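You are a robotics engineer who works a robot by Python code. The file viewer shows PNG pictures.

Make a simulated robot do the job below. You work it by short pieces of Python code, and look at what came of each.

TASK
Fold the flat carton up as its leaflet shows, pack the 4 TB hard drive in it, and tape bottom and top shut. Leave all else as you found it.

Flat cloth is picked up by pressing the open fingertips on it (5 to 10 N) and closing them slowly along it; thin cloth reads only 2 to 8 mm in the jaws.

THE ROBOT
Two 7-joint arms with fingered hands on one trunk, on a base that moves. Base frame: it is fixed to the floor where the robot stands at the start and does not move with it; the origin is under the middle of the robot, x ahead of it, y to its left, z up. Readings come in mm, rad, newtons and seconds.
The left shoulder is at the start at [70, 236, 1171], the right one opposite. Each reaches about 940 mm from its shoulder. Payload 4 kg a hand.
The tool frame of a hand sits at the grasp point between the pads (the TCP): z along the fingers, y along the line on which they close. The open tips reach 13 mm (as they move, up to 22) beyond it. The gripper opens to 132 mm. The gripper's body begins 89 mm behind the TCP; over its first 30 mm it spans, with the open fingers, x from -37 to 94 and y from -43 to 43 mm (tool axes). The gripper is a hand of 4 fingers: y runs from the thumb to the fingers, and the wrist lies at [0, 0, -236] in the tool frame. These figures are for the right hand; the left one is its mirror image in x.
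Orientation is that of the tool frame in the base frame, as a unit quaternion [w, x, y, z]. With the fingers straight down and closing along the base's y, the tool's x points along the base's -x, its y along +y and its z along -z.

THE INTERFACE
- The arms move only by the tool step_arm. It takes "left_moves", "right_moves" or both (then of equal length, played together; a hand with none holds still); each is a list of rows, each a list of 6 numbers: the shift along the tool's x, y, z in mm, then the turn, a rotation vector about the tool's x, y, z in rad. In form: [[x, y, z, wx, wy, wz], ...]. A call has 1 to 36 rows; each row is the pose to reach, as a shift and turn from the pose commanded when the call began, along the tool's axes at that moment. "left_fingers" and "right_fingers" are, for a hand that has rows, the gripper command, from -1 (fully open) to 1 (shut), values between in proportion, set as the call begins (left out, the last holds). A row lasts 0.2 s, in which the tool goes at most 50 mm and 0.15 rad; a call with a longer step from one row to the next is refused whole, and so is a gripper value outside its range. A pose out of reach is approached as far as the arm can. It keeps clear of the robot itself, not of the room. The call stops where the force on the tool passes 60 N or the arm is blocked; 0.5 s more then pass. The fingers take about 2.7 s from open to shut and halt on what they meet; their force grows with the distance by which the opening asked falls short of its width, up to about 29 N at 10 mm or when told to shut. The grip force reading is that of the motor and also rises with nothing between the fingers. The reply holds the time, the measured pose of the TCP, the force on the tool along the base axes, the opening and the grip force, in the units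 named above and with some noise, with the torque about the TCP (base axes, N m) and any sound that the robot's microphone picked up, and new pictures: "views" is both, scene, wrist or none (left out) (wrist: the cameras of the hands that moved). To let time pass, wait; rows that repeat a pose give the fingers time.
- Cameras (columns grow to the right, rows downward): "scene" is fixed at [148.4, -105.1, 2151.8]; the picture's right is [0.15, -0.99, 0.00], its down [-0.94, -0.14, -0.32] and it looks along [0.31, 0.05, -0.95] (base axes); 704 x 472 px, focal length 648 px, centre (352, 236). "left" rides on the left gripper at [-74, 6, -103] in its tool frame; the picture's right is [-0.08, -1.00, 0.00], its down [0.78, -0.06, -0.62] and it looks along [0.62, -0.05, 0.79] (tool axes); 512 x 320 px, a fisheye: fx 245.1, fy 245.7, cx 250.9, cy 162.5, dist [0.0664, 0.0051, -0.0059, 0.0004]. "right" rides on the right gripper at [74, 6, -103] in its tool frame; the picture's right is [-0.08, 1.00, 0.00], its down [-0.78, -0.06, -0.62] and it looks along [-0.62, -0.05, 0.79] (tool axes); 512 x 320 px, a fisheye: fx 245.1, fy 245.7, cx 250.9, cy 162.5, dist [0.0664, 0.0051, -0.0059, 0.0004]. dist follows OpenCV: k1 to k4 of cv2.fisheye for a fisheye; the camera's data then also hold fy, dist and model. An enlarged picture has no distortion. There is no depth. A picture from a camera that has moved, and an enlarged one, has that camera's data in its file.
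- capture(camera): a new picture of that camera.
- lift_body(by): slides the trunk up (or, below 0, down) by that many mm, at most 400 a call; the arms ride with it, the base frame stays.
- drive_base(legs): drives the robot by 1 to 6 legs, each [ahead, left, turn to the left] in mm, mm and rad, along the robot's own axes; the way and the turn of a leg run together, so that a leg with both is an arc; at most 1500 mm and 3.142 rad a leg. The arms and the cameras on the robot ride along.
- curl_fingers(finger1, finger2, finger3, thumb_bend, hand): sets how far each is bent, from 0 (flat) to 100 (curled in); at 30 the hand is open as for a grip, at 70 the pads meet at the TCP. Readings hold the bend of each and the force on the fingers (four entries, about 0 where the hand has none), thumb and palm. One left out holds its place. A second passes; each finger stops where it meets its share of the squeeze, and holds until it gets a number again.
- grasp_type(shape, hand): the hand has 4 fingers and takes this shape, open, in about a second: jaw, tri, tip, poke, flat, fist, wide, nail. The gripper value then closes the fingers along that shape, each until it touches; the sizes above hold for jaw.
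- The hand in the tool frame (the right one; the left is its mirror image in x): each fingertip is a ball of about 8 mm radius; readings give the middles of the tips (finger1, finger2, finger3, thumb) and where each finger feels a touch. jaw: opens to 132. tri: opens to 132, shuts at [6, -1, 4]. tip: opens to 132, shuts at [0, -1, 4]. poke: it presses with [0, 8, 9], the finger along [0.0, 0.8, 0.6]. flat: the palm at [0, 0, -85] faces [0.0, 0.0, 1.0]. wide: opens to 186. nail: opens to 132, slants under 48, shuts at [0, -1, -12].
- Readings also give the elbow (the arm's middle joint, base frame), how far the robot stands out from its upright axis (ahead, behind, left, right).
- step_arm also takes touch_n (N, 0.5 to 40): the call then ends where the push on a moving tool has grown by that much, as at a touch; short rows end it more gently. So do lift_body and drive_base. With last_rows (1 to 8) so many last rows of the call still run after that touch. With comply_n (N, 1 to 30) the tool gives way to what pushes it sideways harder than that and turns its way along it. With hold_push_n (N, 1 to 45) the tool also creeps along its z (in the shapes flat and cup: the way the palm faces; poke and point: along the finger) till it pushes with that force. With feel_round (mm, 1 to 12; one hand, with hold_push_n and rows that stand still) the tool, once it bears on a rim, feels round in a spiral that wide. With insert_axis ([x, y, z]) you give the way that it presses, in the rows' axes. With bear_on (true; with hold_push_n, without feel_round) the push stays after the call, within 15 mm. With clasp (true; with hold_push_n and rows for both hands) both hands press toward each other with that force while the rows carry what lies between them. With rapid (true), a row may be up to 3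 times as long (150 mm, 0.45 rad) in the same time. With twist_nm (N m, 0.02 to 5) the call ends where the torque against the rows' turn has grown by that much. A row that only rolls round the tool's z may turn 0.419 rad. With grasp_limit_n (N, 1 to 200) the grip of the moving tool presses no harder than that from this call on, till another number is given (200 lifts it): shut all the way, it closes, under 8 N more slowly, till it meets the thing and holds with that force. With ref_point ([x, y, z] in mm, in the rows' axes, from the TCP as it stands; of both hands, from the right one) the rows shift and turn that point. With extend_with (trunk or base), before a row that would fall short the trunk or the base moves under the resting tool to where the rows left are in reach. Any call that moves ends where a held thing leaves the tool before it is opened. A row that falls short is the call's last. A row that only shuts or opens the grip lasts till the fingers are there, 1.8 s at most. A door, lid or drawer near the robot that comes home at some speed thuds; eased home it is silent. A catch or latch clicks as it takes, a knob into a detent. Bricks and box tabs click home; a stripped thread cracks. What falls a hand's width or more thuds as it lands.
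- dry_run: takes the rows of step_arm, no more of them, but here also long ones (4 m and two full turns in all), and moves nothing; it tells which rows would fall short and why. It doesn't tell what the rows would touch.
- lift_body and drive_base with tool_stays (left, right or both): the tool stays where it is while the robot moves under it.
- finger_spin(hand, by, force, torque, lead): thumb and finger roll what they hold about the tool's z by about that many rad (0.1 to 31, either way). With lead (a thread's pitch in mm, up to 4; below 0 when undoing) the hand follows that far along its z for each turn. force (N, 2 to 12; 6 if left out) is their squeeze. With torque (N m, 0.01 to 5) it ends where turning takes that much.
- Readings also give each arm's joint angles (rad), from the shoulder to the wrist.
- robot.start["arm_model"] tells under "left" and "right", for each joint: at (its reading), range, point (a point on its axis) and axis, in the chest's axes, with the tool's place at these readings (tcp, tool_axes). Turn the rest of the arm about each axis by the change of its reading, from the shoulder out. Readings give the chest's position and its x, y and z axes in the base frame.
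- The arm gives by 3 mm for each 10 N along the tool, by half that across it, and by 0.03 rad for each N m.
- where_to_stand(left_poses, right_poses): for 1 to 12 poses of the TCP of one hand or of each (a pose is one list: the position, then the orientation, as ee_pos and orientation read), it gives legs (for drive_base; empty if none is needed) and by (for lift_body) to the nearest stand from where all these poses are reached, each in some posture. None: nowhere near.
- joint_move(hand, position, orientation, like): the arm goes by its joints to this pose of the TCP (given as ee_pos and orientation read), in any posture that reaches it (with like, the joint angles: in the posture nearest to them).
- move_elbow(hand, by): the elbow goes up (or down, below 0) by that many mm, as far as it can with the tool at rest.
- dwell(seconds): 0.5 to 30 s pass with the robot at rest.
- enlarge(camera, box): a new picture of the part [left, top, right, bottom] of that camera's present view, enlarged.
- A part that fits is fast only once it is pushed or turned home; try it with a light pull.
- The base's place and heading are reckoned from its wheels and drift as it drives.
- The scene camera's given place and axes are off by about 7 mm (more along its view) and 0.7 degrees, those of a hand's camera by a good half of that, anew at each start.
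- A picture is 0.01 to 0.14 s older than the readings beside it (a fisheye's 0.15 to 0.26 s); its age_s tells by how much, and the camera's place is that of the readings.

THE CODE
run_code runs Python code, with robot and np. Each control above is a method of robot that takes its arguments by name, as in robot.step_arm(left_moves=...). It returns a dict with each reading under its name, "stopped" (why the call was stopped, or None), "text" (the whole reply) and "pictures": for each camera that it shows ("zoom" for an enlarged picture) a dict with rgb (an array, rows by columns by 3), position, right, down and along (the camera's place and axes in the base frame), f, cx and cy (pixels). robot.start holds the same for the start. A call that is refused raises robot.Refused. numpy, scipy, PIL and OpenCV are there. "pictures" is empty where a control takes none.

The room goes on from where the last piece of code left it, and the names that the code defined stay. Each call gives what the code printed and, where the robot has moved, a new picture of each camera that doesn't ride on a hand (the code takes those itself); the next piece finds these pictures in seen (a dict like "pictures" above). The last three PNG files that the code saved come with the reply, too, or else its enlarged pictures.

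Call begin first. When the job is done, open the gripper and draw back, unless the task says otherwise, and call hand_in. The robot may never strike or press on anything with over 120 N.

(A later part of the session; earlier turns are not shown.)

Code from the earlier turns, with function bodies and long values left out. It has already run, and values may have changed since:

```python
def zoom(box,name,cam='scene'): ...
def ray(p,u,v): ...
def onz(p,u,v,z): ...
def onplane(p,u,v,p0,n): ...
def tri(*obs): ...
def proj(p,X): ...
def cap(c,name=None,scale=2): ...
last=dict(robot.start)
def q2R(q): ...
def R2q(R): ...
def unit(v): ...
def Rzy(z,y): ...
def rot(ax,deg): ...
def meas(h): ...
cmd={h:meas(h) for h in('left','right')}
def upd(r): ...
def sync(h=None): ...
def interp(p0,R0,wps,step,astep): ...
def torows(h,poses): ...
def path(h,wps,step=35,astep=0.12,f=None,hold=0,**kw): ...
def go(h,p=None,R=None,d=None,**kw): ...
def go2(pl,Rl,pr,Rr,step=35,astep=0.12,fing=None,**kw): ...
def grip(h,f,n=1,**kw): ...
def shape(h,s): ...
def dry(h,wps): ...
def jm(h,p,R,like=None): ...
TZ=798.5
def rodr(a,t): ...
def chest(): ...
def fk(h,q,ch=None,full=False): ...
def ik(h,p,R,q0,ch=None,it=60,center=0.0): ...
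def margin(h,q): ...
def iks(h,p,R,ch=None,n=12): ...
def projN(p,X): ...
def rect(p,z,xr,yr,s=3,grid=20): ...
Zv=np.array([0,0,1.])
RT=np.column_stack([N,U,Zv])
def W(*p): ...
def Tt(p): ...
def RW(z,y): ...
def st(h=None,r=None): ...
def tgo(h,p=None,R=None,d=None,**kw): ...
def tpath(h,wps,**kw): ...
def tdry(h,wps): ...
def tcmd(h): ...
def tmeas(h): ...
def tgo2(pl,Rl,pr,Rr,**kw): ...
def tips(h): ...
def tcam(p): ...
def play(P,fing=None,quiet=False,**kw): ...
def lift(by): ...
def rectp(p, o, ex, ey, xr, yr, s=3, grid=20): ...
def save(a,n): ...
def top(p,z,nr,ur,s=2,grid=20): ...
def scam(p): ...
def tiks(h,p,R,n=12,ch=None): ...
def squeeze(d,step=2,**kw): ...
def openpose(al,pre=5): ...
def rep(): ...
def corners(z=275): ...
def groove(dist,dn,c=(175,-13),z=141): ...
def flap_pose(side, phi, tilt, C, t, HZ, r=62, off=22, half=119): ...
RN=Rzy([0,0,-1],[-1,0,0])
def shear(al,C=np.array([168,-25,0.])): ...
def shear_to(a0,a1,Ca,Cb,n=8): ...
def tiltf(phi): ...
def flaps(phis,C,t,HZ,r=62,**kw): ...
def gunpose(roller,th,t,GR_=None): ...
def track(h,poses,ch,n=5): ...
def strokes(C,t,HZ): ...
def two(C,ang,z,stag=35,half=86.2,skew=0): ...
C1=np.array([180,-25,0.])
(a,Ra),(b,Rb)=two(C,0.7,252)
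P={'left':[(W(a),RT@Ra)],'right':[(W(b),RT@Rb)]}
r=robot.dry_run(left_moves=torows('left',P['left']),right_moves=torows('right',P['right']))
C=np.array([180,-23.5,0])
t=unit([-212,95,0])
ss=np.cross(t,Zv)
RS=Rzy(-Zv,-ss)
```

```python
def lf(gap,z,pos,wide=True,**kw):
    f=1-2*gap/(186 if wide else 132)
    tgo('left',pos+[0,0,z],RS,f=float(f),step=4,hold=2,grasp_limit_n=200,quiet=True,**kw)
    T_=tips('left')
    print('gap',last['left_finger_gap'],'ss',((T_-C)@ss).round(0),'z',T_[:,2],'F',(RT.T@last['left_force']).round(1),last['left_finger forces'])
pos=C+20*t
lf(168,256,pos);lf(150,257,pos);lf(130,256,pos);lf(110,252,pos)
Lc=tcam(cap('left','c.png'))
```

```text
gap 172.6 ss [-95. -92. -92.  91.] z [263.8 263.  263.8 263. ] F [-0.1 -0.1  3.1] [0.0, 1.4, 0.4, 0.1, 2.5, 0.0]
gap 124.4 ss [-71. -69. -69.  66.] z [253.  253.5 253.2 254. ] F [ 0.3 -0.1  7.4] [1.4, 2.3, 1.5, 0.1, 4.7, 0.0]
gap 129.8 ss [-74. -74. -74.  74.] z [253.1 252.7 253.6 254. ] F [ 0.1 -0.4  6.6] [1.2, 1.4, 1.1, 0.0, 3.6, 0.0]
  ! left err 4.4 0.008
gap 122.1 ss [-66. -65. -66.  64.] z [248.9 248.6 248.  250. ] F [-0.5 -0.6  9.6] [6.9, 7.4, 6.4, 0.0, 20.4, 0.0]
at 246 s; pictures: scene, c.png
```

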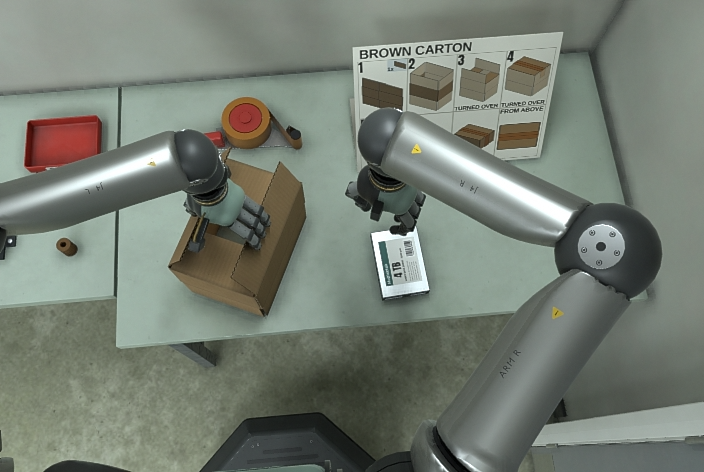

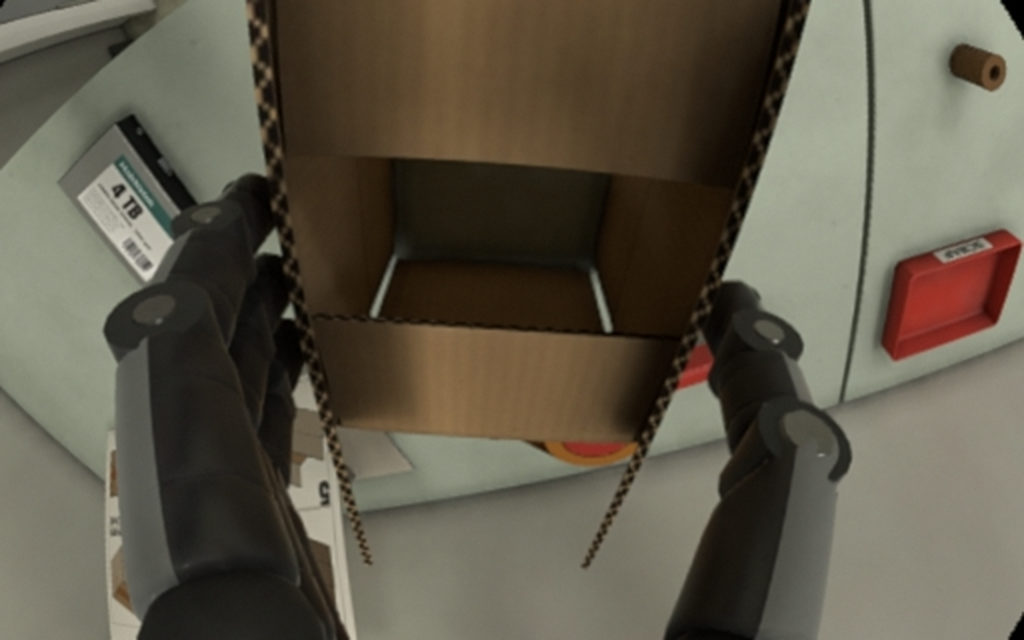

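```python
Z3=zoom([130,130,210,210],'a.png','left')
Z4=zoom([310,140,390,220],'b.png','left')
lf(186,258,pos)
tgo('left',pos+[0,0,310],RS,step=15)
Lc=tcam(cap('left','c.png'))
```

```text
gap 139.8 ss [-86. -84. -85.  82.] z [255.9 257.3 258.2 257.3] F [-0.7  0.3  0.3] [0.0, 0.3, 0.0, 0.0, 0.5, 0.1]
left p [160.5 -16.3 310. ] z [ 0. -0. -1.] y [-0.41 -0.91  0.  ] F [ 0.1 -0.4  0. ] T [ 0.02 -0.01  0.  ] gap 185.2 gf 0.1 ff [0.0, 0.0, 0.1, 0.1, 0.1, 0.0] q [ 1.9   0.12 -1.97  1.47 -1.24  0.35  0.93]
at 248 s; pictures: scene, a.png, b.png, c.png
```

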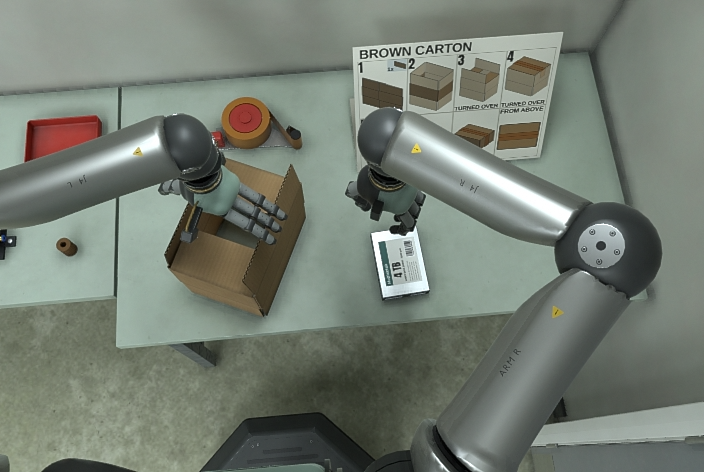

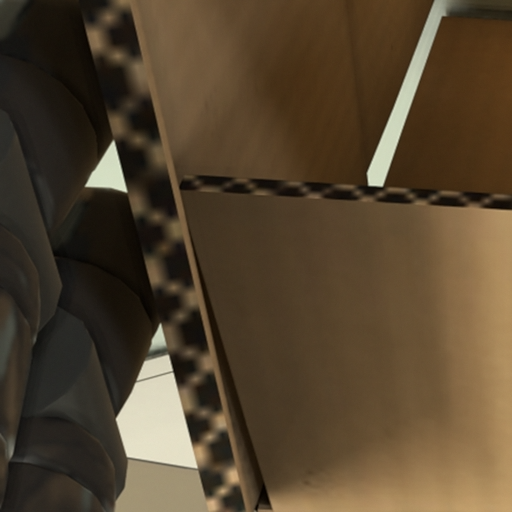

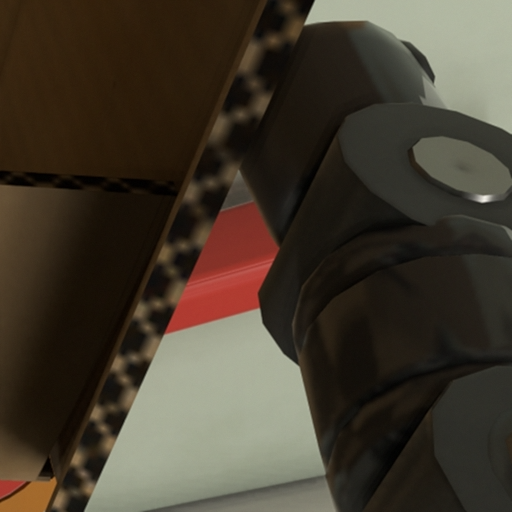

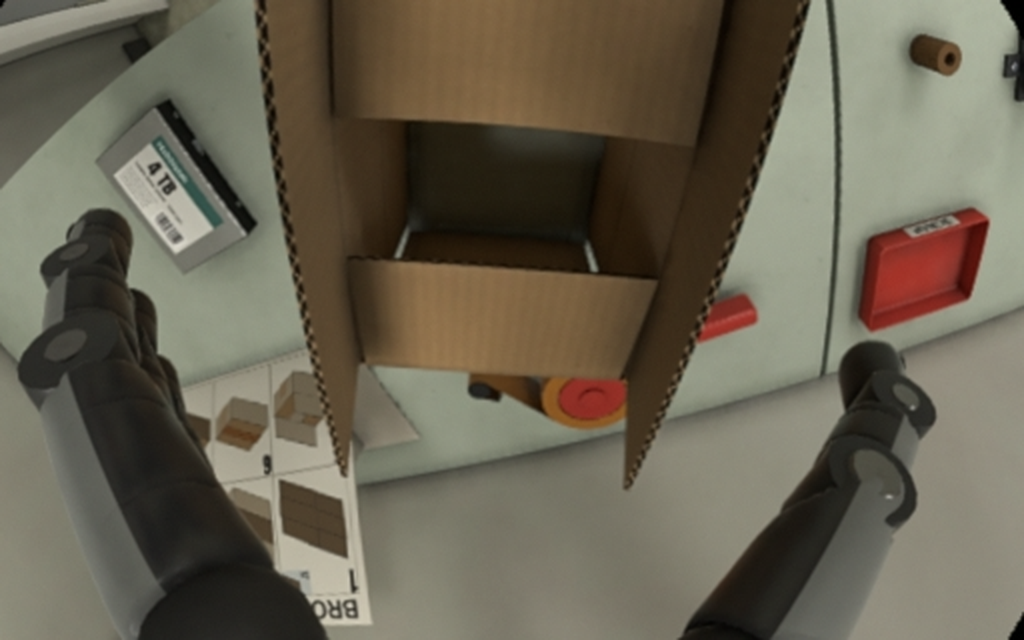

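```python
def boxc(p): 
    d=np.array(p)-C;return np.array([d@t,d@ss,d[2]]).round(1)
for nm,(u,v),sd in(('far free R',(350,256),-1),('far free L',(655,281),1),('far hinge R',(362,363),-1),('far hinge L',(624,378),1),('near free R',(336,115),-1),('near free L',(696,147),1)):
    print(nm,boxc(onplane(Lc,u/2,v/2,C+sd*81.5*ss,ss)))
print(boxc(onplane(Lc,345/2,477/2,C-118*t,t)),boxc(onplane(Lc,628/2,489/2,C-118*t,t)))
Z3=tcam(zoom([150,110,210,200],'a.png','left'))
Z4=tcam(zoom([290,120,350,210],'b.png','left'))
```

```text
far free R [-38.7 -81.5 192.1]
far free L [-37.   81.5 198.8]
far hinge R [-113.2  -81.5  195.3]
far hinge L [-109.5   81.5  198.3]
near free R [ 37.5 -81.5 194.5]
near free L [ 38.7  81.5 203. ]
[-118.   -74.1  275.5] [-118.    72.6  273.8]
at 248 s; pictures: a.png, b.png
```

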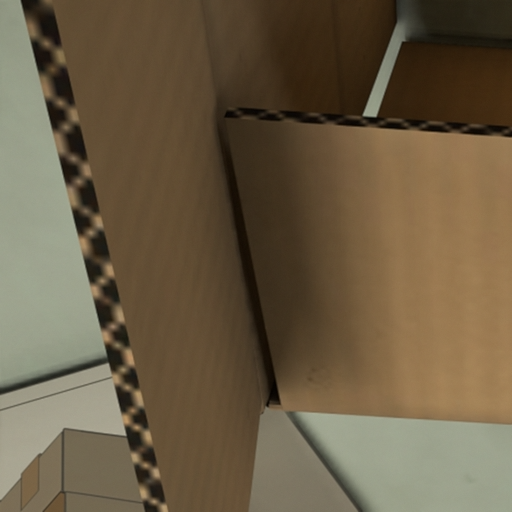

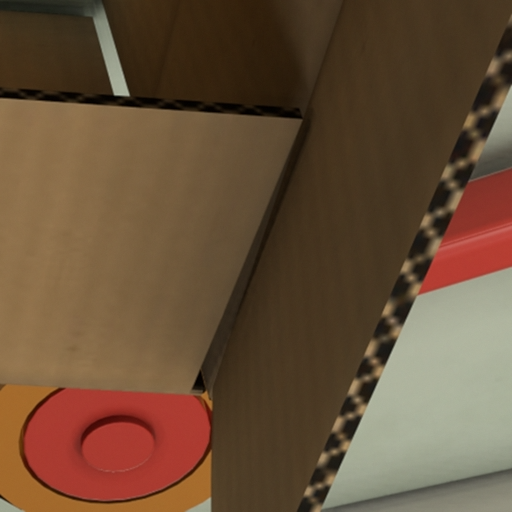

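```python
shape('left','jaw')
RT_=Rzy(-Zv,t)
pz=C-24*ss+2*t
tgo('left',pz+[0,0,310],RT_,f=-1)
tgo('left',pz+[0,0,215],RT_,step=15,touch_n=4)
print(np.array([boxc(x) for x in tips('left')]))
for z in(200,185,170,160,152):
    tgo('left',pz+[0,0,z],RT_,step=5,quiet=True)
    print(z,(RT.T@last['left_force']).round(1),last['left_finger forces'],last['left_finger_gap'])
print(np.array([boxc(x) for x in tips('left')]))
Lc=tcam(cap('left','c.png'))
```

```text
left p [167.4 -45.7 309.4] z [ 0. -0. -1.] y [-0.91  0.41 -0.  ] F [0.2 0.1 0.2] T [0.   0.   0.05] gap 131.3 gf 0.0 ff [0.0, 0.0, 0.0, 0.0, 0.2, 0.0] q [ 2.05 -0.05 -2.24  1.44 -0.94  0.56 -0.49]
left p [168.4 -45.7 213.2] z [ 0. -0. -1.] y [-0.91  0.41 -0.  ] F [ 0.1  0.7 -0.2] T [ 0.    0.02 -0.02] gap 131.3 gf 0.2 ff [0.0, 0.0, 0.1, 0.1, 0.0, 0.1] q [ 1.82 -0.05 -2.22  1.34 -0.96  0.38 -0.56]
[[ 75.8  -1.8 207.8]
 [ 75.3 -25.5 208.1]
 [ 74.8 -48.3 208.2]
 [-73.  -24.4 209.7]]
200 [ 1.2 -0.1  2.6] [0.1, 0.5, 0.2, 0.1, 0.9, 0.0] 131.2
185 [-0.5  0.4  5.1] [1.5, 0.1, 1.1, 0.0, 2.7, 0.0] 130.9
  ! left err 5.8 0.006
170 [0.8 0.5 8.8] [0.1, 4.0, 0.0, 0.0, 4.0, 0.0] 131.5
  ! left err 4.7 0.01
160 [ 0.9 -1.   8.7] [0.1, 1.6, 2.9, 0.0, 4.0, 0.1] 131.2
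  ! left err 6.5 0.011
152 [ 0.2  0.4 17.8] [0.0, 3.7, 4.7, 0.0, 9.2, 0.0] 131.7
[[ 75.5  -3.2 152.6]
 [ 75.3 -26.8 152.4]
 [ 75.3 -49.5 152.6]
 [-72.9 -26.  154.8]]
at 262 s; pictures: scene, c.png
```

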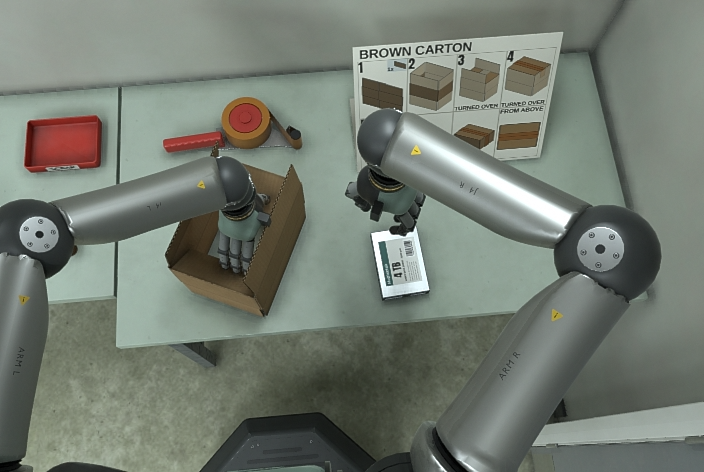

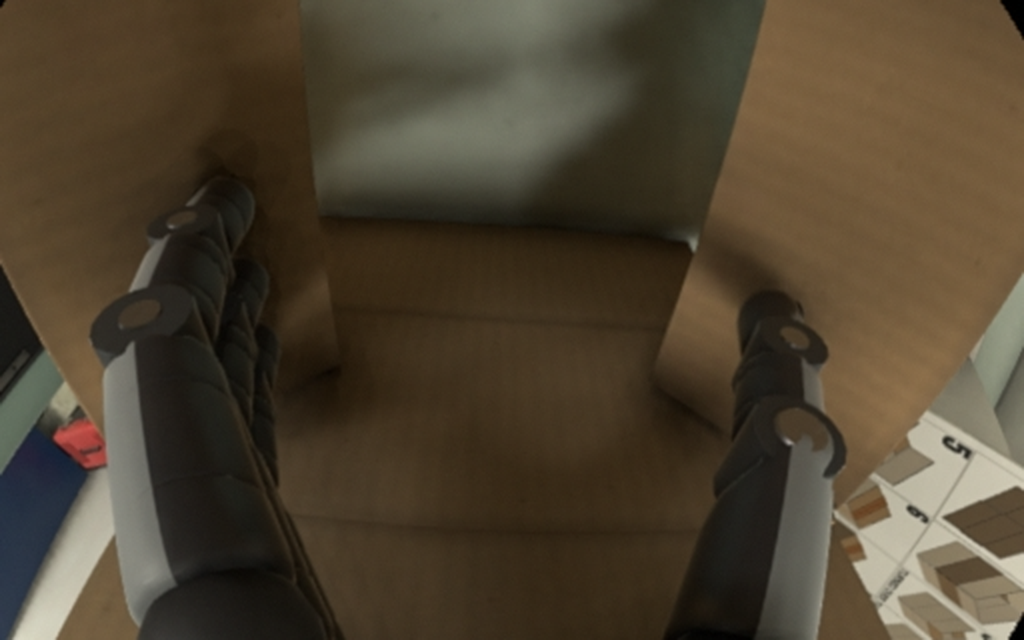

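```python
for z in(165,180,192,197,201,204,207,210):
    tgo('left',pz+[0,0,z],RT_,step=5,quiet=True)
    print(z,tips('left')[:,2],last['left_finger forces'])
Lc=tcam(cap('left','c.png'))
tgo('left',pz+[0,0,310],RT_,step=20)
```

```text
165 [160.  160.4 160.1 164.6] [1.5, 1.1, 1.0, 0.1, 3.4, 0.0]
180 [177.6 177.  177.1 179.3] [1.8, 0.1, 0.1, 0.1, 1.1, 0.1]
192 [186.9 187.3 187.6 189.5] [0.1, 0.0, 0.1, 0.0, 0.1, 0.1]
197 [191.5 191.9 192.4 193.9] [0.0, 0.1, 0.1, 0.0, 0.1, 0.0]
201 [194.8 195.2 195.7 197.2] [0.0, 0.1, 0.0, 0.0, 0.0, 0.0]
204 [198.5 198.9 199.4 200.9] [0.0, 0.1, 0.0, 0.0, 0.0, 0.0]
207 [202.7 203.1 203.6 205.1] [0.0, 0.1, 0.0, 0.0, 0.0, 0.0]
210 [203.9 204.3 204.8 206.3] [0.0, 0.0, 0.0, 0.0, 0.0, 0.0]
left p [167.1 -46.3 310.8] z [ 0.   -0.01 -1.  ] y [-0.91  0.41 -0.01] F [-0.2  0.6  0.6] T [-0.    0.02  0.  ] gap 131.9 gf 0.1 ff [0.1, 0.1, 0.1, 0.0, 0.1, 0.0] q [ 1.97  0.01 -2.09  1.4  -1.12  0.47 -0.59]
at 269 s; pictures: scene, c.png
```

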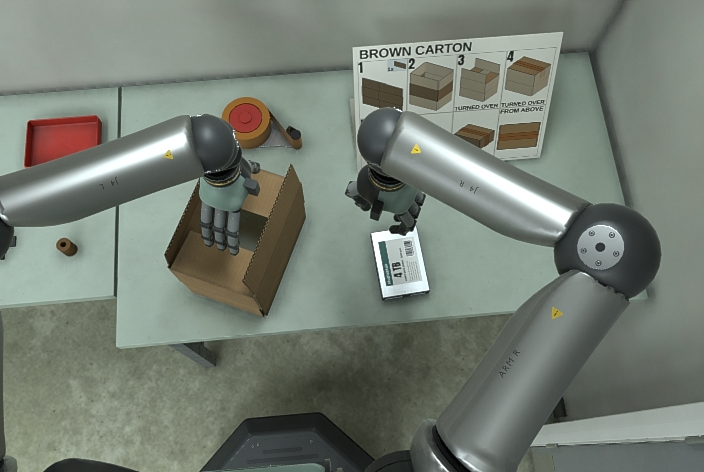

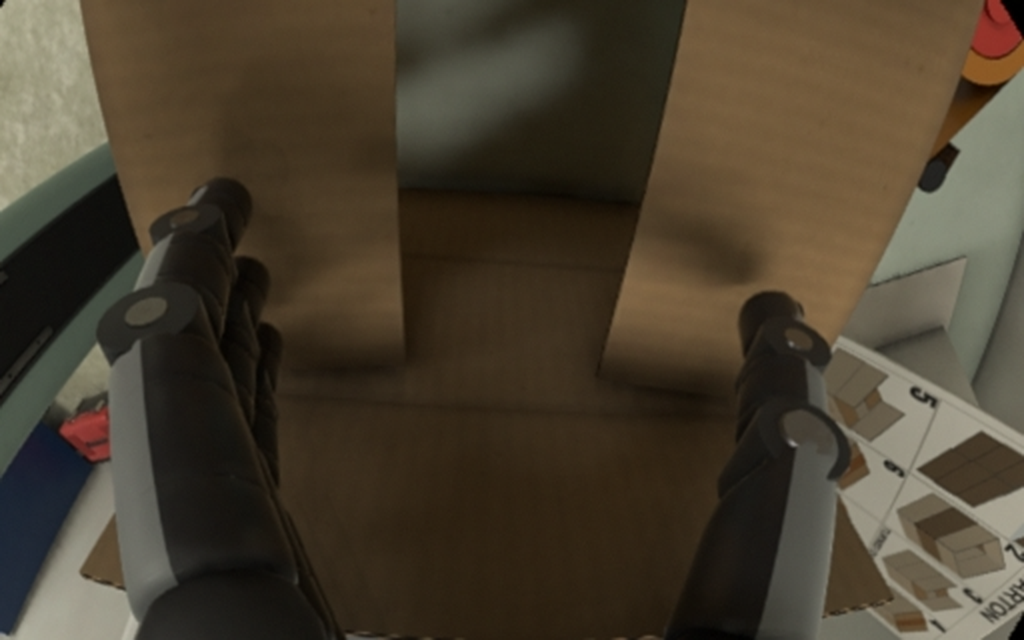

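```python
tgo('left',pos+[0,0,310],RS,quiet=True)
shape('left','wide')
tgo('left',pos+[0,0,257],RS,step=8,touch_n=4,quiet=True)
lf(168,257,pos);lf(132,257,pos);lf(112,252,pos)
if last['left_finger forces'][4]<12:
    lf(95,246,pos);lf(80,238,pos)
Lc=tcam(cap('left','c.png'))
```

```text
gap 168.7 ss [-92. -92. -91.  94.] z [262.4 262.5 262.1 263.5] F [ 0.3 -0.1  0.4] [0.0, 0.0, 0.0, 0.0, 0.0, 0.0]
gap 143.3 ss [-78. -78. -79.  79.] z [254.8 255.2 255.  257.3] F [ 0.  -0.2  2.9] [0.9, 1.3, 0.3, 0.0, 2.2, 0.0]
gap 126.0 ss [-68. -68. -69.  66.] z [246.2 246.4 246.4 246.7] F [ 0.1 -1.   5.7] [1.8, 2.8, 1.1, 0.0, 5.8, 0.0]
gap 121.8 ss [-70. -70. -70.  70.] z [245.1 244.3 244.5 246.1] F [-0.2 -0.8  8.3] [1.2, 2.3, 1.0, 0.0, 3.8, 0.1]
  ! left err 6.2 0.01
gap 121.8 ss [-72. -71. -73.  71.] z [238.5 238.4 239.2 239.4] F [-1.1 -1.2 11.1] [1.7, 3.1, 1.6, 0.0, 5.7, 0.1]
at 282 s; pictures: scene, c.png
```

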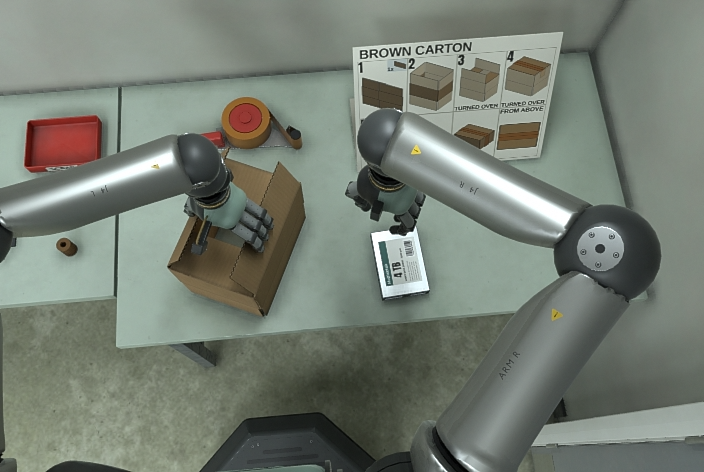

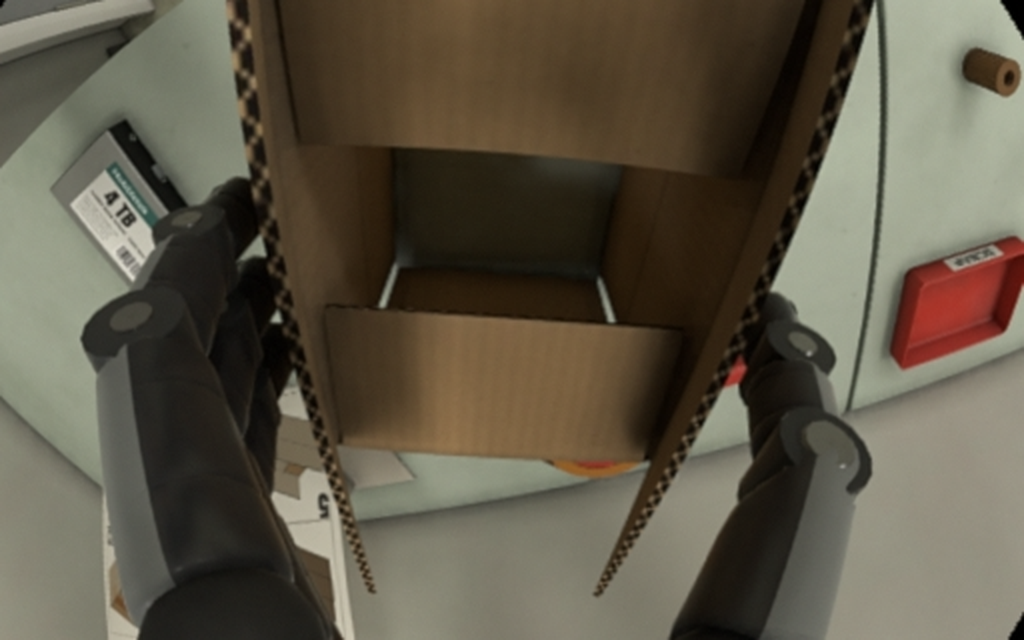

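```python
def curl(h,f,th=None):
    r=upd(robot.curl_fingers(finger1=f,finger2=f,finger3=f,thumb_bend=f if th is None else th,hand=h));return r
def lrep():
    T_=tips('left')
    print('gap',last['left_finger_gap'],'bend',last['left_bend'],'ss',((T_-C)@ss).round(0),'z',T_[:,2],'F',(RT.T@last['left_force']).round(1),last['left_finger forces'])
tgo('left',pos+[0,0,250],RS,step=4,quiet=True);lrep()
curl('left',42);lrep()
Lc=tcam(cap('left','c.png'))
```

```text
gap 121.9 bend [33.0, 34.0, 33.0, 33.0] ss [-71. -70. -70.  72.] z [244.6 243.3 244.2 246.2] F [0.3 0.1 0.4] [1.0, 1.8, 0.8, 0.0, 3.5, 0.0]
gap 127.3 bend [35.0, 35.0, 35.0, 34.0] ss [-67. -68. -68.  71.] z [243.9 244.  244.4 247.7] F [ 0.9 -1.2  0.1] [1.5, 1.7, 1.3, 0.2, 4.2, 0.0]
at 284 s; pictures: scene, c.png
```

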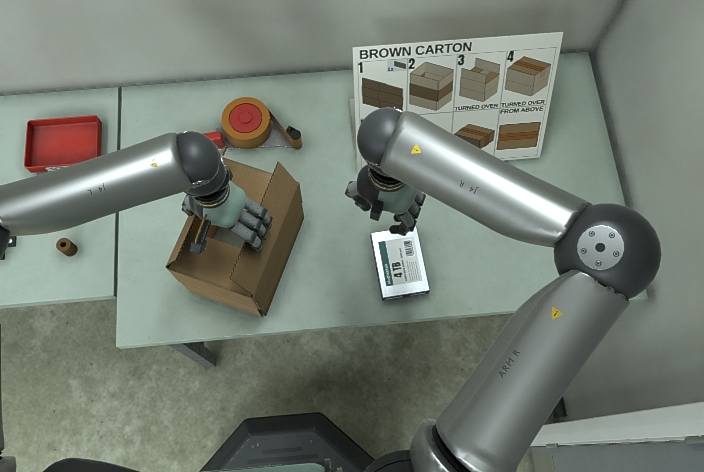

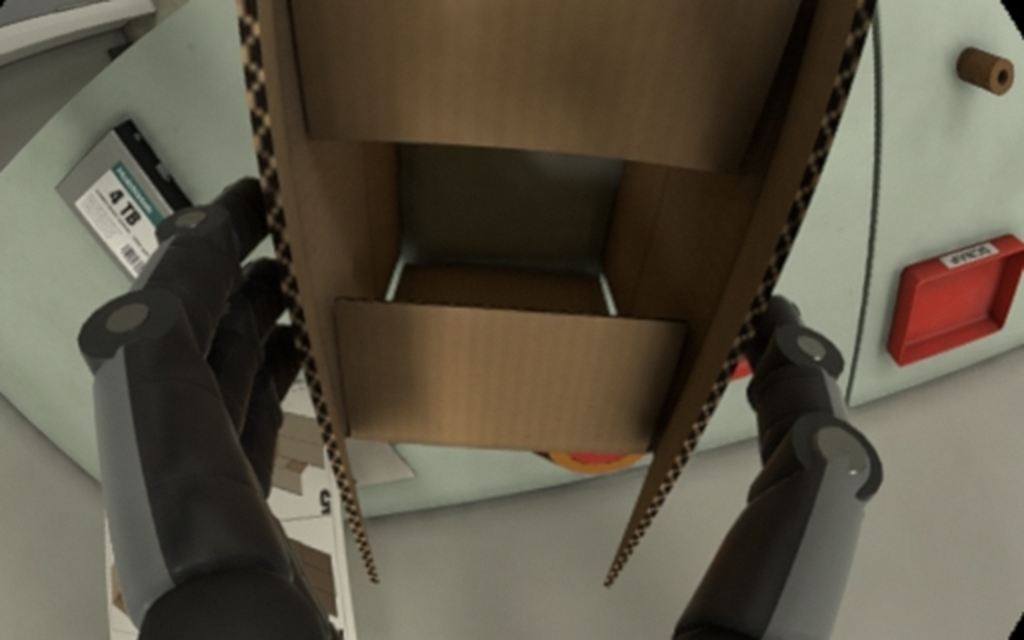

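```python
shape('left','wide')
tgo('left',pos+[0,0,315],RS,step=15,quiet=True)
shape('left','jaw')
def lflap_pose(side,phi,C,t,HZ,r=58,tilt=38,along=0):
    s_=np.cross(t,Zv)
    p,R=flap_pose(side,phi,tilt,C,s_,HZ,r=r,half=85.5,off=0)
    return p+along*t,R
(pl,Rl_),(pr,Rr_)=[lflap_pose(sd,-12,C,t,191) for sd in(1,-1)]
tgo('left',pl+[0,0,70],Rl_,f=0.95,grasp_limit_n=8)
r=tdry('right',[([127,-289,342],Rzy(-Zv,[-1,0,0])),([127,-289,342],Rzy(-Zv,[0,1,0])),(pr+[0,0,70],Rr_),(pr,Rr_),lflap_pose(-1,90,C,t,191)])
print(pl,pr)
```

```text
left p [228.2  82.6 313.9] z [-0.25 -0.57 -0.79] y [-0.33 -0.71  0.62] F [-0.4 -0.2  0.3] T [ 0.    0.   -0.01] gap 98.0 gf 0.2 ff [0.0, 0.1, 0.0, 0.0, 0.0, 0.0] q [ 1.74  0.42 -2.02  1.04 -1.07  0.96  0.36]
every row is in reach
right fingertips at the last pose, as now bent (base frame): [[504.0, 154.0, 1011.0], [526.0, 150.0, 1011.0], [549.0, 146.0, 1011.0], [518.0, 104.0, 977.0]]
[227.612  82.749 244.731] [ 132.388 -129.749  244.731]
at 289 s; pictures: scene
```

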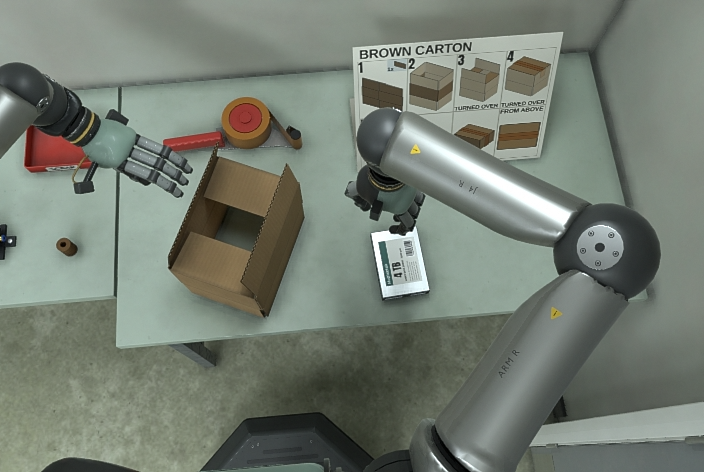

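```python
tpath('right',[([127,-289,342],Rzy(-Zv,[-1,0,0])),([127,-289,342],Rzy(-Zv,[0,1,0])),(pr+[0,0,70],Rr_)],f=0.95,grasp_limit_n=8)
grip('left',0.95,n=2)
tgo2(pl,Rl_,pr,Rr_,step=20,quiet=True)
def lflaps(phis,C,t,HZ,**kw):
    P={'left':[],'right':[]}
    for phi in phis:
        for h,side in(('right',-1),('left',1)):
            p,R=lflap_pose(side,phi,C,t,HZ);P[h].append((W(p),RT@R))
    return play(P,**kw)
lflaps(np.arange(-5,61,5),C,t,191)
lflaps(np.arange(65,81,5),C,t,191)
Lc=tcam(cap('left','c.png'))
zoom([140,130,340,330],'a.png')
```

```text
right p [ 131.2 -129.8  314.7] z [ 0.25  0.56 -0.79] y [0.33 0.72 0.61] F [0.7 1.5 0. ] T [-0.01  0.03  0.  ] gap 2.8 gf 0.1 ff [0.0, 0.0, 0.1, 0.1, 0.0, 0.0] q [ 1.74  0.99 -1.89  2.09 -0.71  0.03  1.51]
left p [227.8  83.3 313.3] z [-0.25 -0.56 -0.79] y [-0.33 -0.72  0.62] F [0.4 0.4 0.1] T [0.   0.01 0.01] gap 4.4 gf 0.1 ff [0.0, 0.0, 0.0, 0.0, 0.0, 0.0] q [ 1.74  0.42 -2.02  1.04 -1.06  0.96  0.36]
left p [201.8  24.  230. ] z [-0.24 -0.56 -0.79] y [-0.33 -0.72  0.61] F [3.2 4.9 6.2] T [ 0.12 -0.07 -0.01] gap 4.6 gf 0.1 ff [0.1, 0.1, 0.0, 0.0, 8.3, 0.1] q [ 1.56  0.38 -1.93  1.11 -0.94  0.75  0.47]
right p [159.7 -69.9 229.2] z [ 0.25  0.56 -0.79] y [0.32 0.72 0.61] F [-2.1 -6.6  5.8] T [-0.14  0.11  0.05] gap 4.2 gf 0.1 ff [0.1, 0.0, 0.0, 0.0, 8.9, 0.1] q [ 1.56  0.75 -1.94  1.88 -0.56 -0.07  1.46]
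left p [196.   13.4 211.7] z [-0.24 -0.57 -0.79] y [-0.33 -0.72  0.62] F [1.2 2.1 6. ] T [ 0.06  0.02 -0.01] gap 2.8 gf 0.0 ff [0.1, 0.1, 0.0, 0.0, 5.9, 0.0] q [ 1.52  0.36 -1.92  1.1  -0.92  0.73  0.48]
right p [164.9 -59.2 211.7] z [ 0.25  0.56 -0.79] y [0.32 0.72 0.62] F [-0.5 -2.9  6.1] T [-0.06  0.04  0.02] gap 3.2 gf 0.0 ff [0.0, 0.0, 0.0, 0.0, 6.5, 0.0] q [ 1.52  0.71 -1.94  1.84 -0.52 -0.09  1.44]
at 305 s; pictures: scene, c.png, a.png
```

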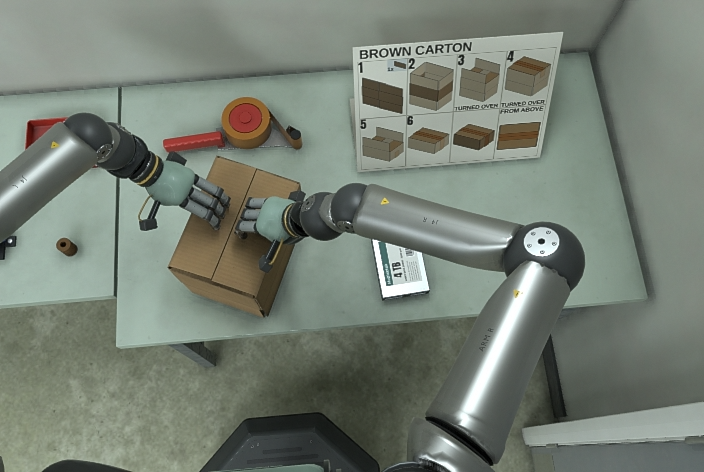

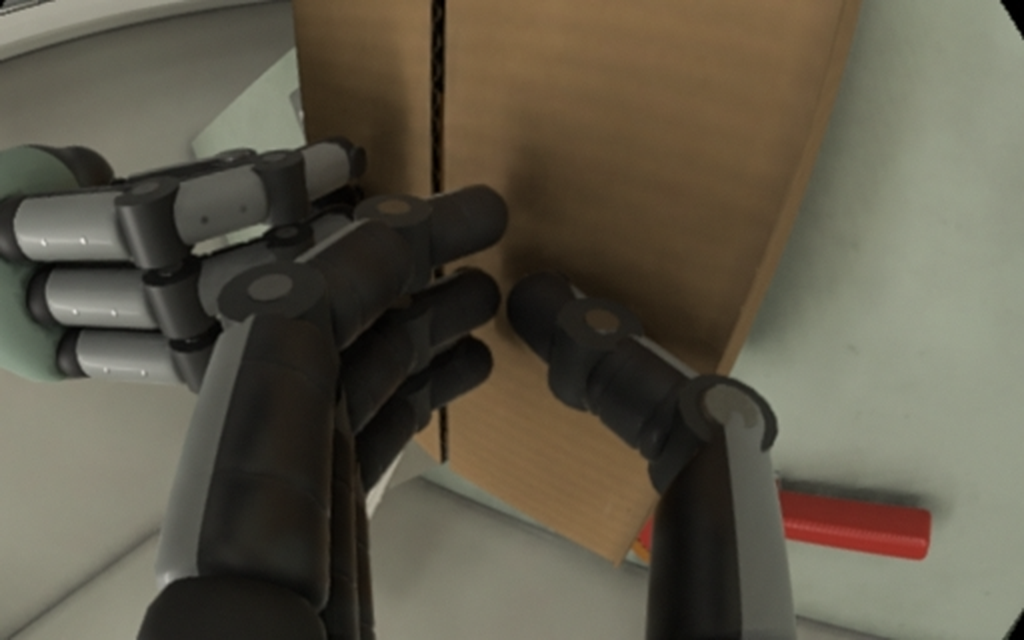

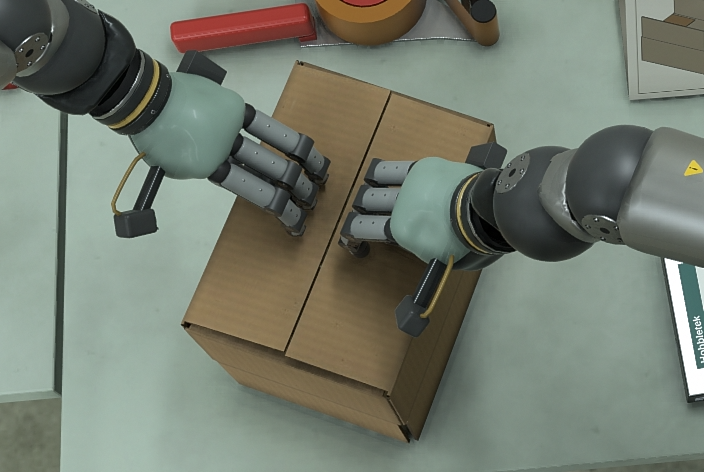

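```python
for i in range(6):
    tgo2(tcmd('left')[0]+[0,0,-2],None,tcmd('right')[0]+[0,0,-2],None,quiet=True)
    print(tips('left')[3],tips('right')[3],last['left_finger forces'][4],last['right_finger forces'][4],(RT.T@last['left_force']).round(1))
    if last['left_finger forces'][4]>10:break
upd(robot.dwell(seconds=15));print(last['left_finger forces'][4],last['right_finger forces'][4])
S=scam(cap('scene'));save(top(S,194,(-40,400),(-260,260),s=2),'b.png')
lflaps(np.arange(80,34,-7),C,t,191)
tgo2(tcmd('left')[0]+50*ss+[0,0,80],None,tcmd('right')[0]-50*ss+[0,0,80],None,quiet=True)
Lc=tcam(cap('left','c.png'))
zoom([140,130,340,330],'a.png')
```

```text
[197.   16.8 201.7] [162.6 -63.8 201.2] 5.6 6.2 [-0.   0.2  6. ]
[196.9  16.9 199.1] [161.2 -65.1 199.5] 6.5 6.4 [ 0.1 -0.7  7.3]
  ! left err 4.6 0.011
  ! right err 5.1 0.007
[199.7  15.7 199.5] [162.1 -64.5 198.9] 8.8 9.1 [-1.   0.5  8.6]
  ! left err 5.0 0.011
  ! right err 6.5 0.007
[198.8  15.6 198.4] [162.6 -62.9 199.2] 12.0 11.1 [-1.4  1.6 11.8]
12.8 11.7
left p [209.2  37.3 241.9] z [-0.25 -0.57 -0.79] y [-0.33 -0.71  0.62] F [-0.1 -0.1  0.5] T [ 0.03 -0.01  0.02] gap 4.2 gf 0.1 ff [0.0, 0.1, 0.0, 0.0, 0.0, 0.0] q [ 1.57  0.38 -1.95  1.07 -0.96  0.8   0.43]
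right p [154.  -83.9 241.8] z [ 0.25  0.56 -0.79] y [0.33 0.72 0.62] F [-0.2 -0.1 -0.3] T [ 0.01 -0.02 -0.01] gap 2.7 gf 0.0 ff [0.0, 0.1, 0.0, 0.0, 0.0, 0.0] q [ 1.56  0.81 -1.92  1.92 -0.57 -0.07  1.45]
at 326 s; pictures: scene, b.png, c.png, a.png
```

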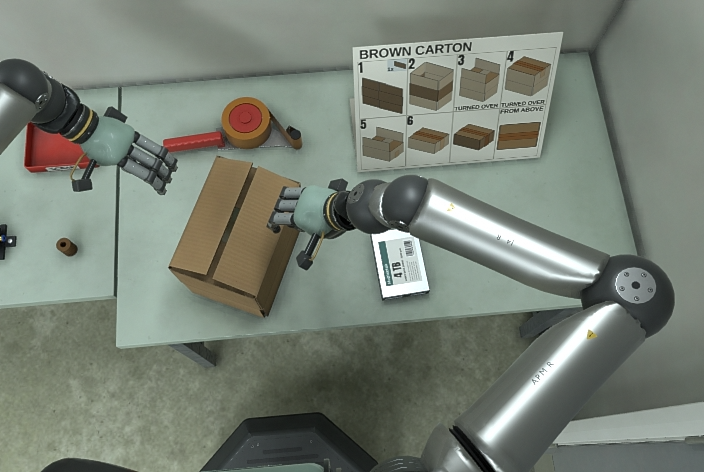

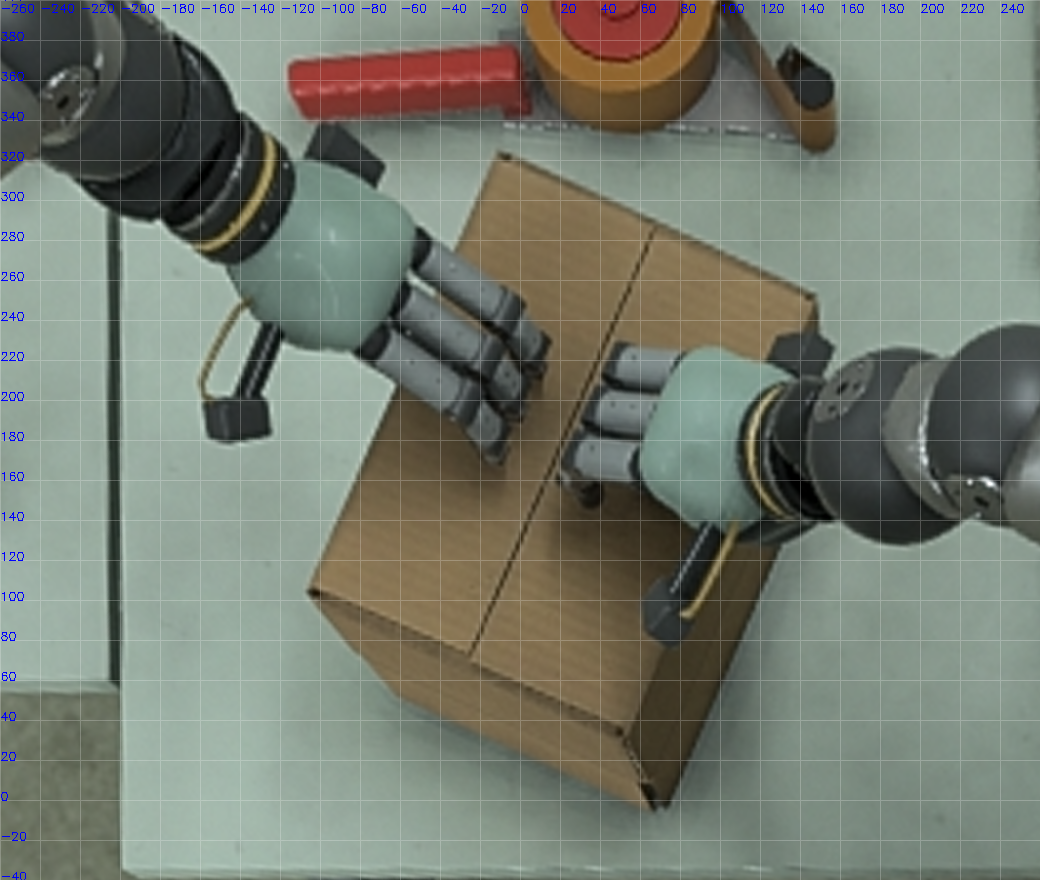

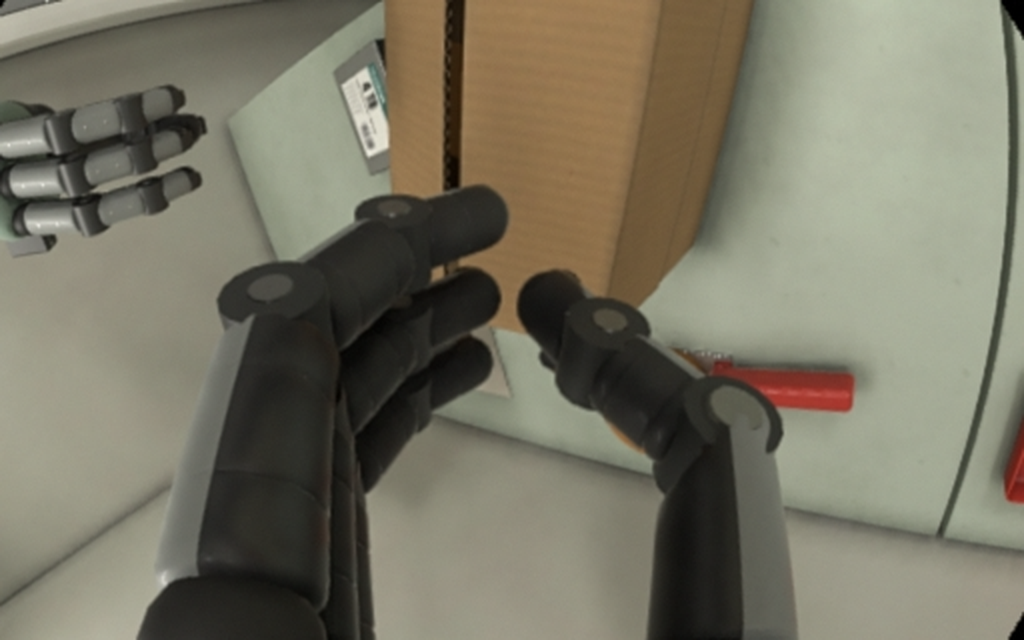

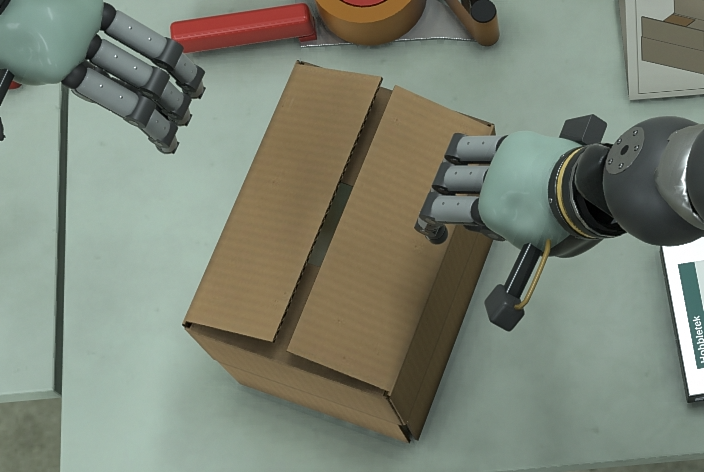

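```python
g0=Tt([801,111,TZ+28]);ga=RT.T@unit([-0.32,0.947,0]);gb=RT.T@unit([0.947,0.32,0])
gp=g0+205*ga+24*gb;Rg=np.column_stack([ga,gb,np.cross(ga,gb)])
print(g0,gp,Rg)
for cn,deg,cz in((-320,50,572),(-320,50,470),(-320,40,470),(-300,40,500),(-350,55,470)):
    ch=(W(cn,-22,cz),RT@rot([0,0,1],deg))
    print(cn,deg,cz,tiks('right',gp,Rg,ch=ch,n=6)[:1],tiks('right',gp+[0,0,150],Rg,ch=ch,n=6)[:1])
```

```text
[ 432.797 -138.02    28.   ] [439.805  68.261  28.   ] [[-0.082  0.997  0.   ]
 [ 0.997  0.082  0.   ]
 [ 0.     0.    -1.   ]]
-320 50 572 [(0.49, array([ 0.59,  0.24,  0.4 ,  0.89,  0.73, -1.51, -0.4 ]), array([111., -20., 312.]))] [(0.13, array([ 1.54,  0.07,  1.83,  1.08,  1.33,  0.1 , -1.95]), array([167., 105., 556.]))]
-320 50 470 [(0.12, array([ 1.27,  0.95, -1.49,  0.96, -1.34, -0.05,  2.36]), array([ 246., -125.,  408.]))] [(0.03, array([ 1.87,  0.99, -2.04,  1.17, -1.44,  0.23,  2.51]), array([ 247., -139.,  520.]))]
-320 40 470 [(0.23, array([ 0.66,  0.2 ,  0.23,  1.09,  0.06, -1.77,  0.26]), array([108., -67., 222.]))] [(0.03, array([ 1.77,  0.66, -1.98,  0.92, -1.44,  0.3 ,  2.43]), array([ 225., -119.,  516.]))]
-300 40 500 [(0.13, array([ 1.25,  0.63, -1.46,  0.74, -1.33, -0.11,  2.27]), array([ 235., -113.,  412.]))] [(0.03, array([ 1.68,  0.73, -1.85,  1.04, -1.44,  0.17,  2.5 ]), array([ 249., -140.,  524.]))]
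-350 55 470 [(0.18, array([ 0.53,  0.42,  0.39,  1.14,  0.56, -1.82, -0.21]), array([109., -38., 216.]))] [(0.23, array([-0.92,  2.22,  0.35,  1.22, -1.04,  0.58,  2.66]), array([ 212., -100.,  580.]))]
at 326 s; pictures: none, as the robot has not moved
```

```python
Gref=zoom([150,80,320,170],'gunref.png')
tgo2([60,230,370],Rzy([0.3,-0.3,-1],[0,-1,0]),[120,-180,360],Rzy([0.15,0.1,-1],[0.77,0.64,0]),fing={'left':0.95,'right':0.1})
base0=np.array(last['robot x, y, heading']);print(base0,last['stands out'])
r=upd(robot.drive_base(legs=[[60,0,0],[0,0,float(np.radians(48))]]));sync();print(r['stopped'],last['robot x, y, heading'],Tt(last['chest position']))
st()
tdry('right',[(gp+[-40,0,300],Rg),(gp+[0,0,120],Rg),(gp,Rg)])
```

```text
left p [ 58.3 229.3 367.6] z [ 0.28 -0.28 -0.92] y [-0.08 -0.96  0.27] F [ 0.4 -0.6 -0.7] T [ 0.02 -0.    0.01] gap 3.3 gf 0.2 ff [0.1, 0.0, 0.0, 0.0, 0.0, 0.1] q [ 1.93  1.3  -1.72  2.34 -1.25  0.09  1.05]
right p [ 117.5 -178.9  358.8] z [ 0.15  0.1  -0.98] y [0.75 0.63 0.18] F [ 0.6  0.  -0.2] T [ 0.01 -0.05 -0.03] gap 58.2 gf 0.1 ff [0.0, 0.0, 0.0, 0.0, 0.0, 0.1] q [ 2.03  0.7  -1.91  2.02 -1.25  0.17  2.2 ]
[-31.7    25.1     0.248] [580.0, 288.0, 633.0, 510.0]
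None [24.2, 36.7, 1.066] [-333.456  -18.417  590.2  ]
left p [-213.8  482.5  367.1] z [ 0.39  0.02 -0.92] y [ 0.66 -0.71  0.27] F [ 0.9 -0.  -0.2] T [ 0.05  0.02 -0.01] gap 3.3 gf 0.1 ff [0.0, 0.0, 0.1, 0.0, 0.0, 0.0] q [ 1.93  1.3  -1.72  2.34 -1.25  0.09  1.05]
right p [126.7 250.5 358.3] z [ 0.03  0.18 -0.98] y [0.05 0.98 0.18] F [-0.2  0.6 -0.7] T [-0.   -0.01 -0.02] gap 58.2 gf 0.0 ff [0.0, 0.1, 0.1, 0.0, 0.0, 0.1] q [ 2.03  0.7  -1.91  2.02 -1.25  0.17  2.2 ]
every row is in reach
right fingertips at the last pose, as now bent (base frame): [[787.0, 348.0, 823.0], [795.0, 326.0, 823.0], [802.0, 305.0, 823.0], [723.0, 302.0, 824.0]]
at 332 s; pictures: scene, gunref.png
```

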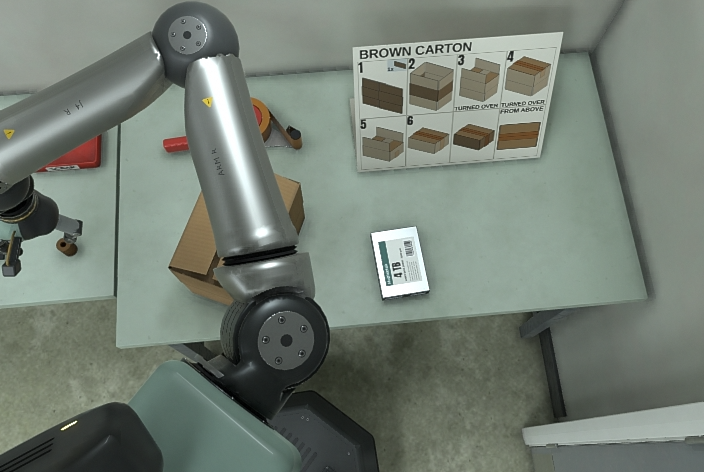

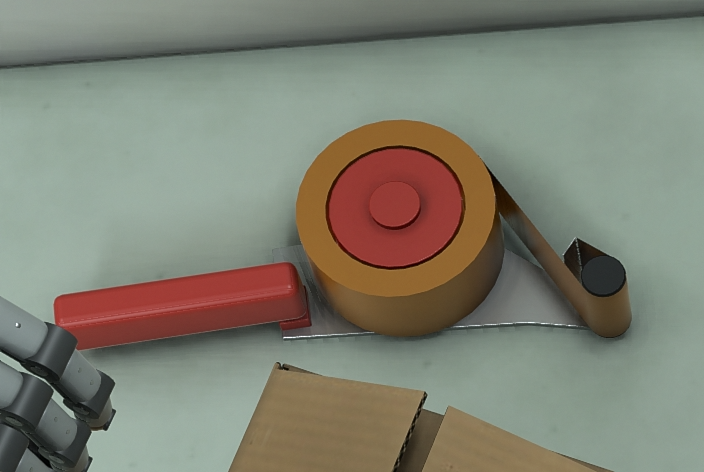

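```python
tpath('right',[(gp+[-40,0,300],Rg),(gp+[0,0,100],Rg)])
print(Tt(last['right_elbow']))
Ra1=tcam(cap('right','c.png'))
save(top(Ra1,54,(360,560),(-170,190),s=3),'a.png')
save(top(Ra1,44,(360,560),(-170,190),s=3),'b.png')
```

```text
! right err 4.7 0.003
right p [441.8  71.9 130.2] z [ 0.  0. -1.] y [1.   0.08 0.  ] F [ 0.2 -0.4 -1.5] T [ 0.04  0.02 -0.03] gap 58.2 gf 0.2 ff [0.1, 0.1, 0.1, 0.0, 0.0, 0.0] q [ 1.49  0.79 -2.06  0.88 -1.09  0.29  2.49]
[227.298 -96.289 557.9  ]
at 337 s; pictures: scene, c.png, a.png, b.png
```

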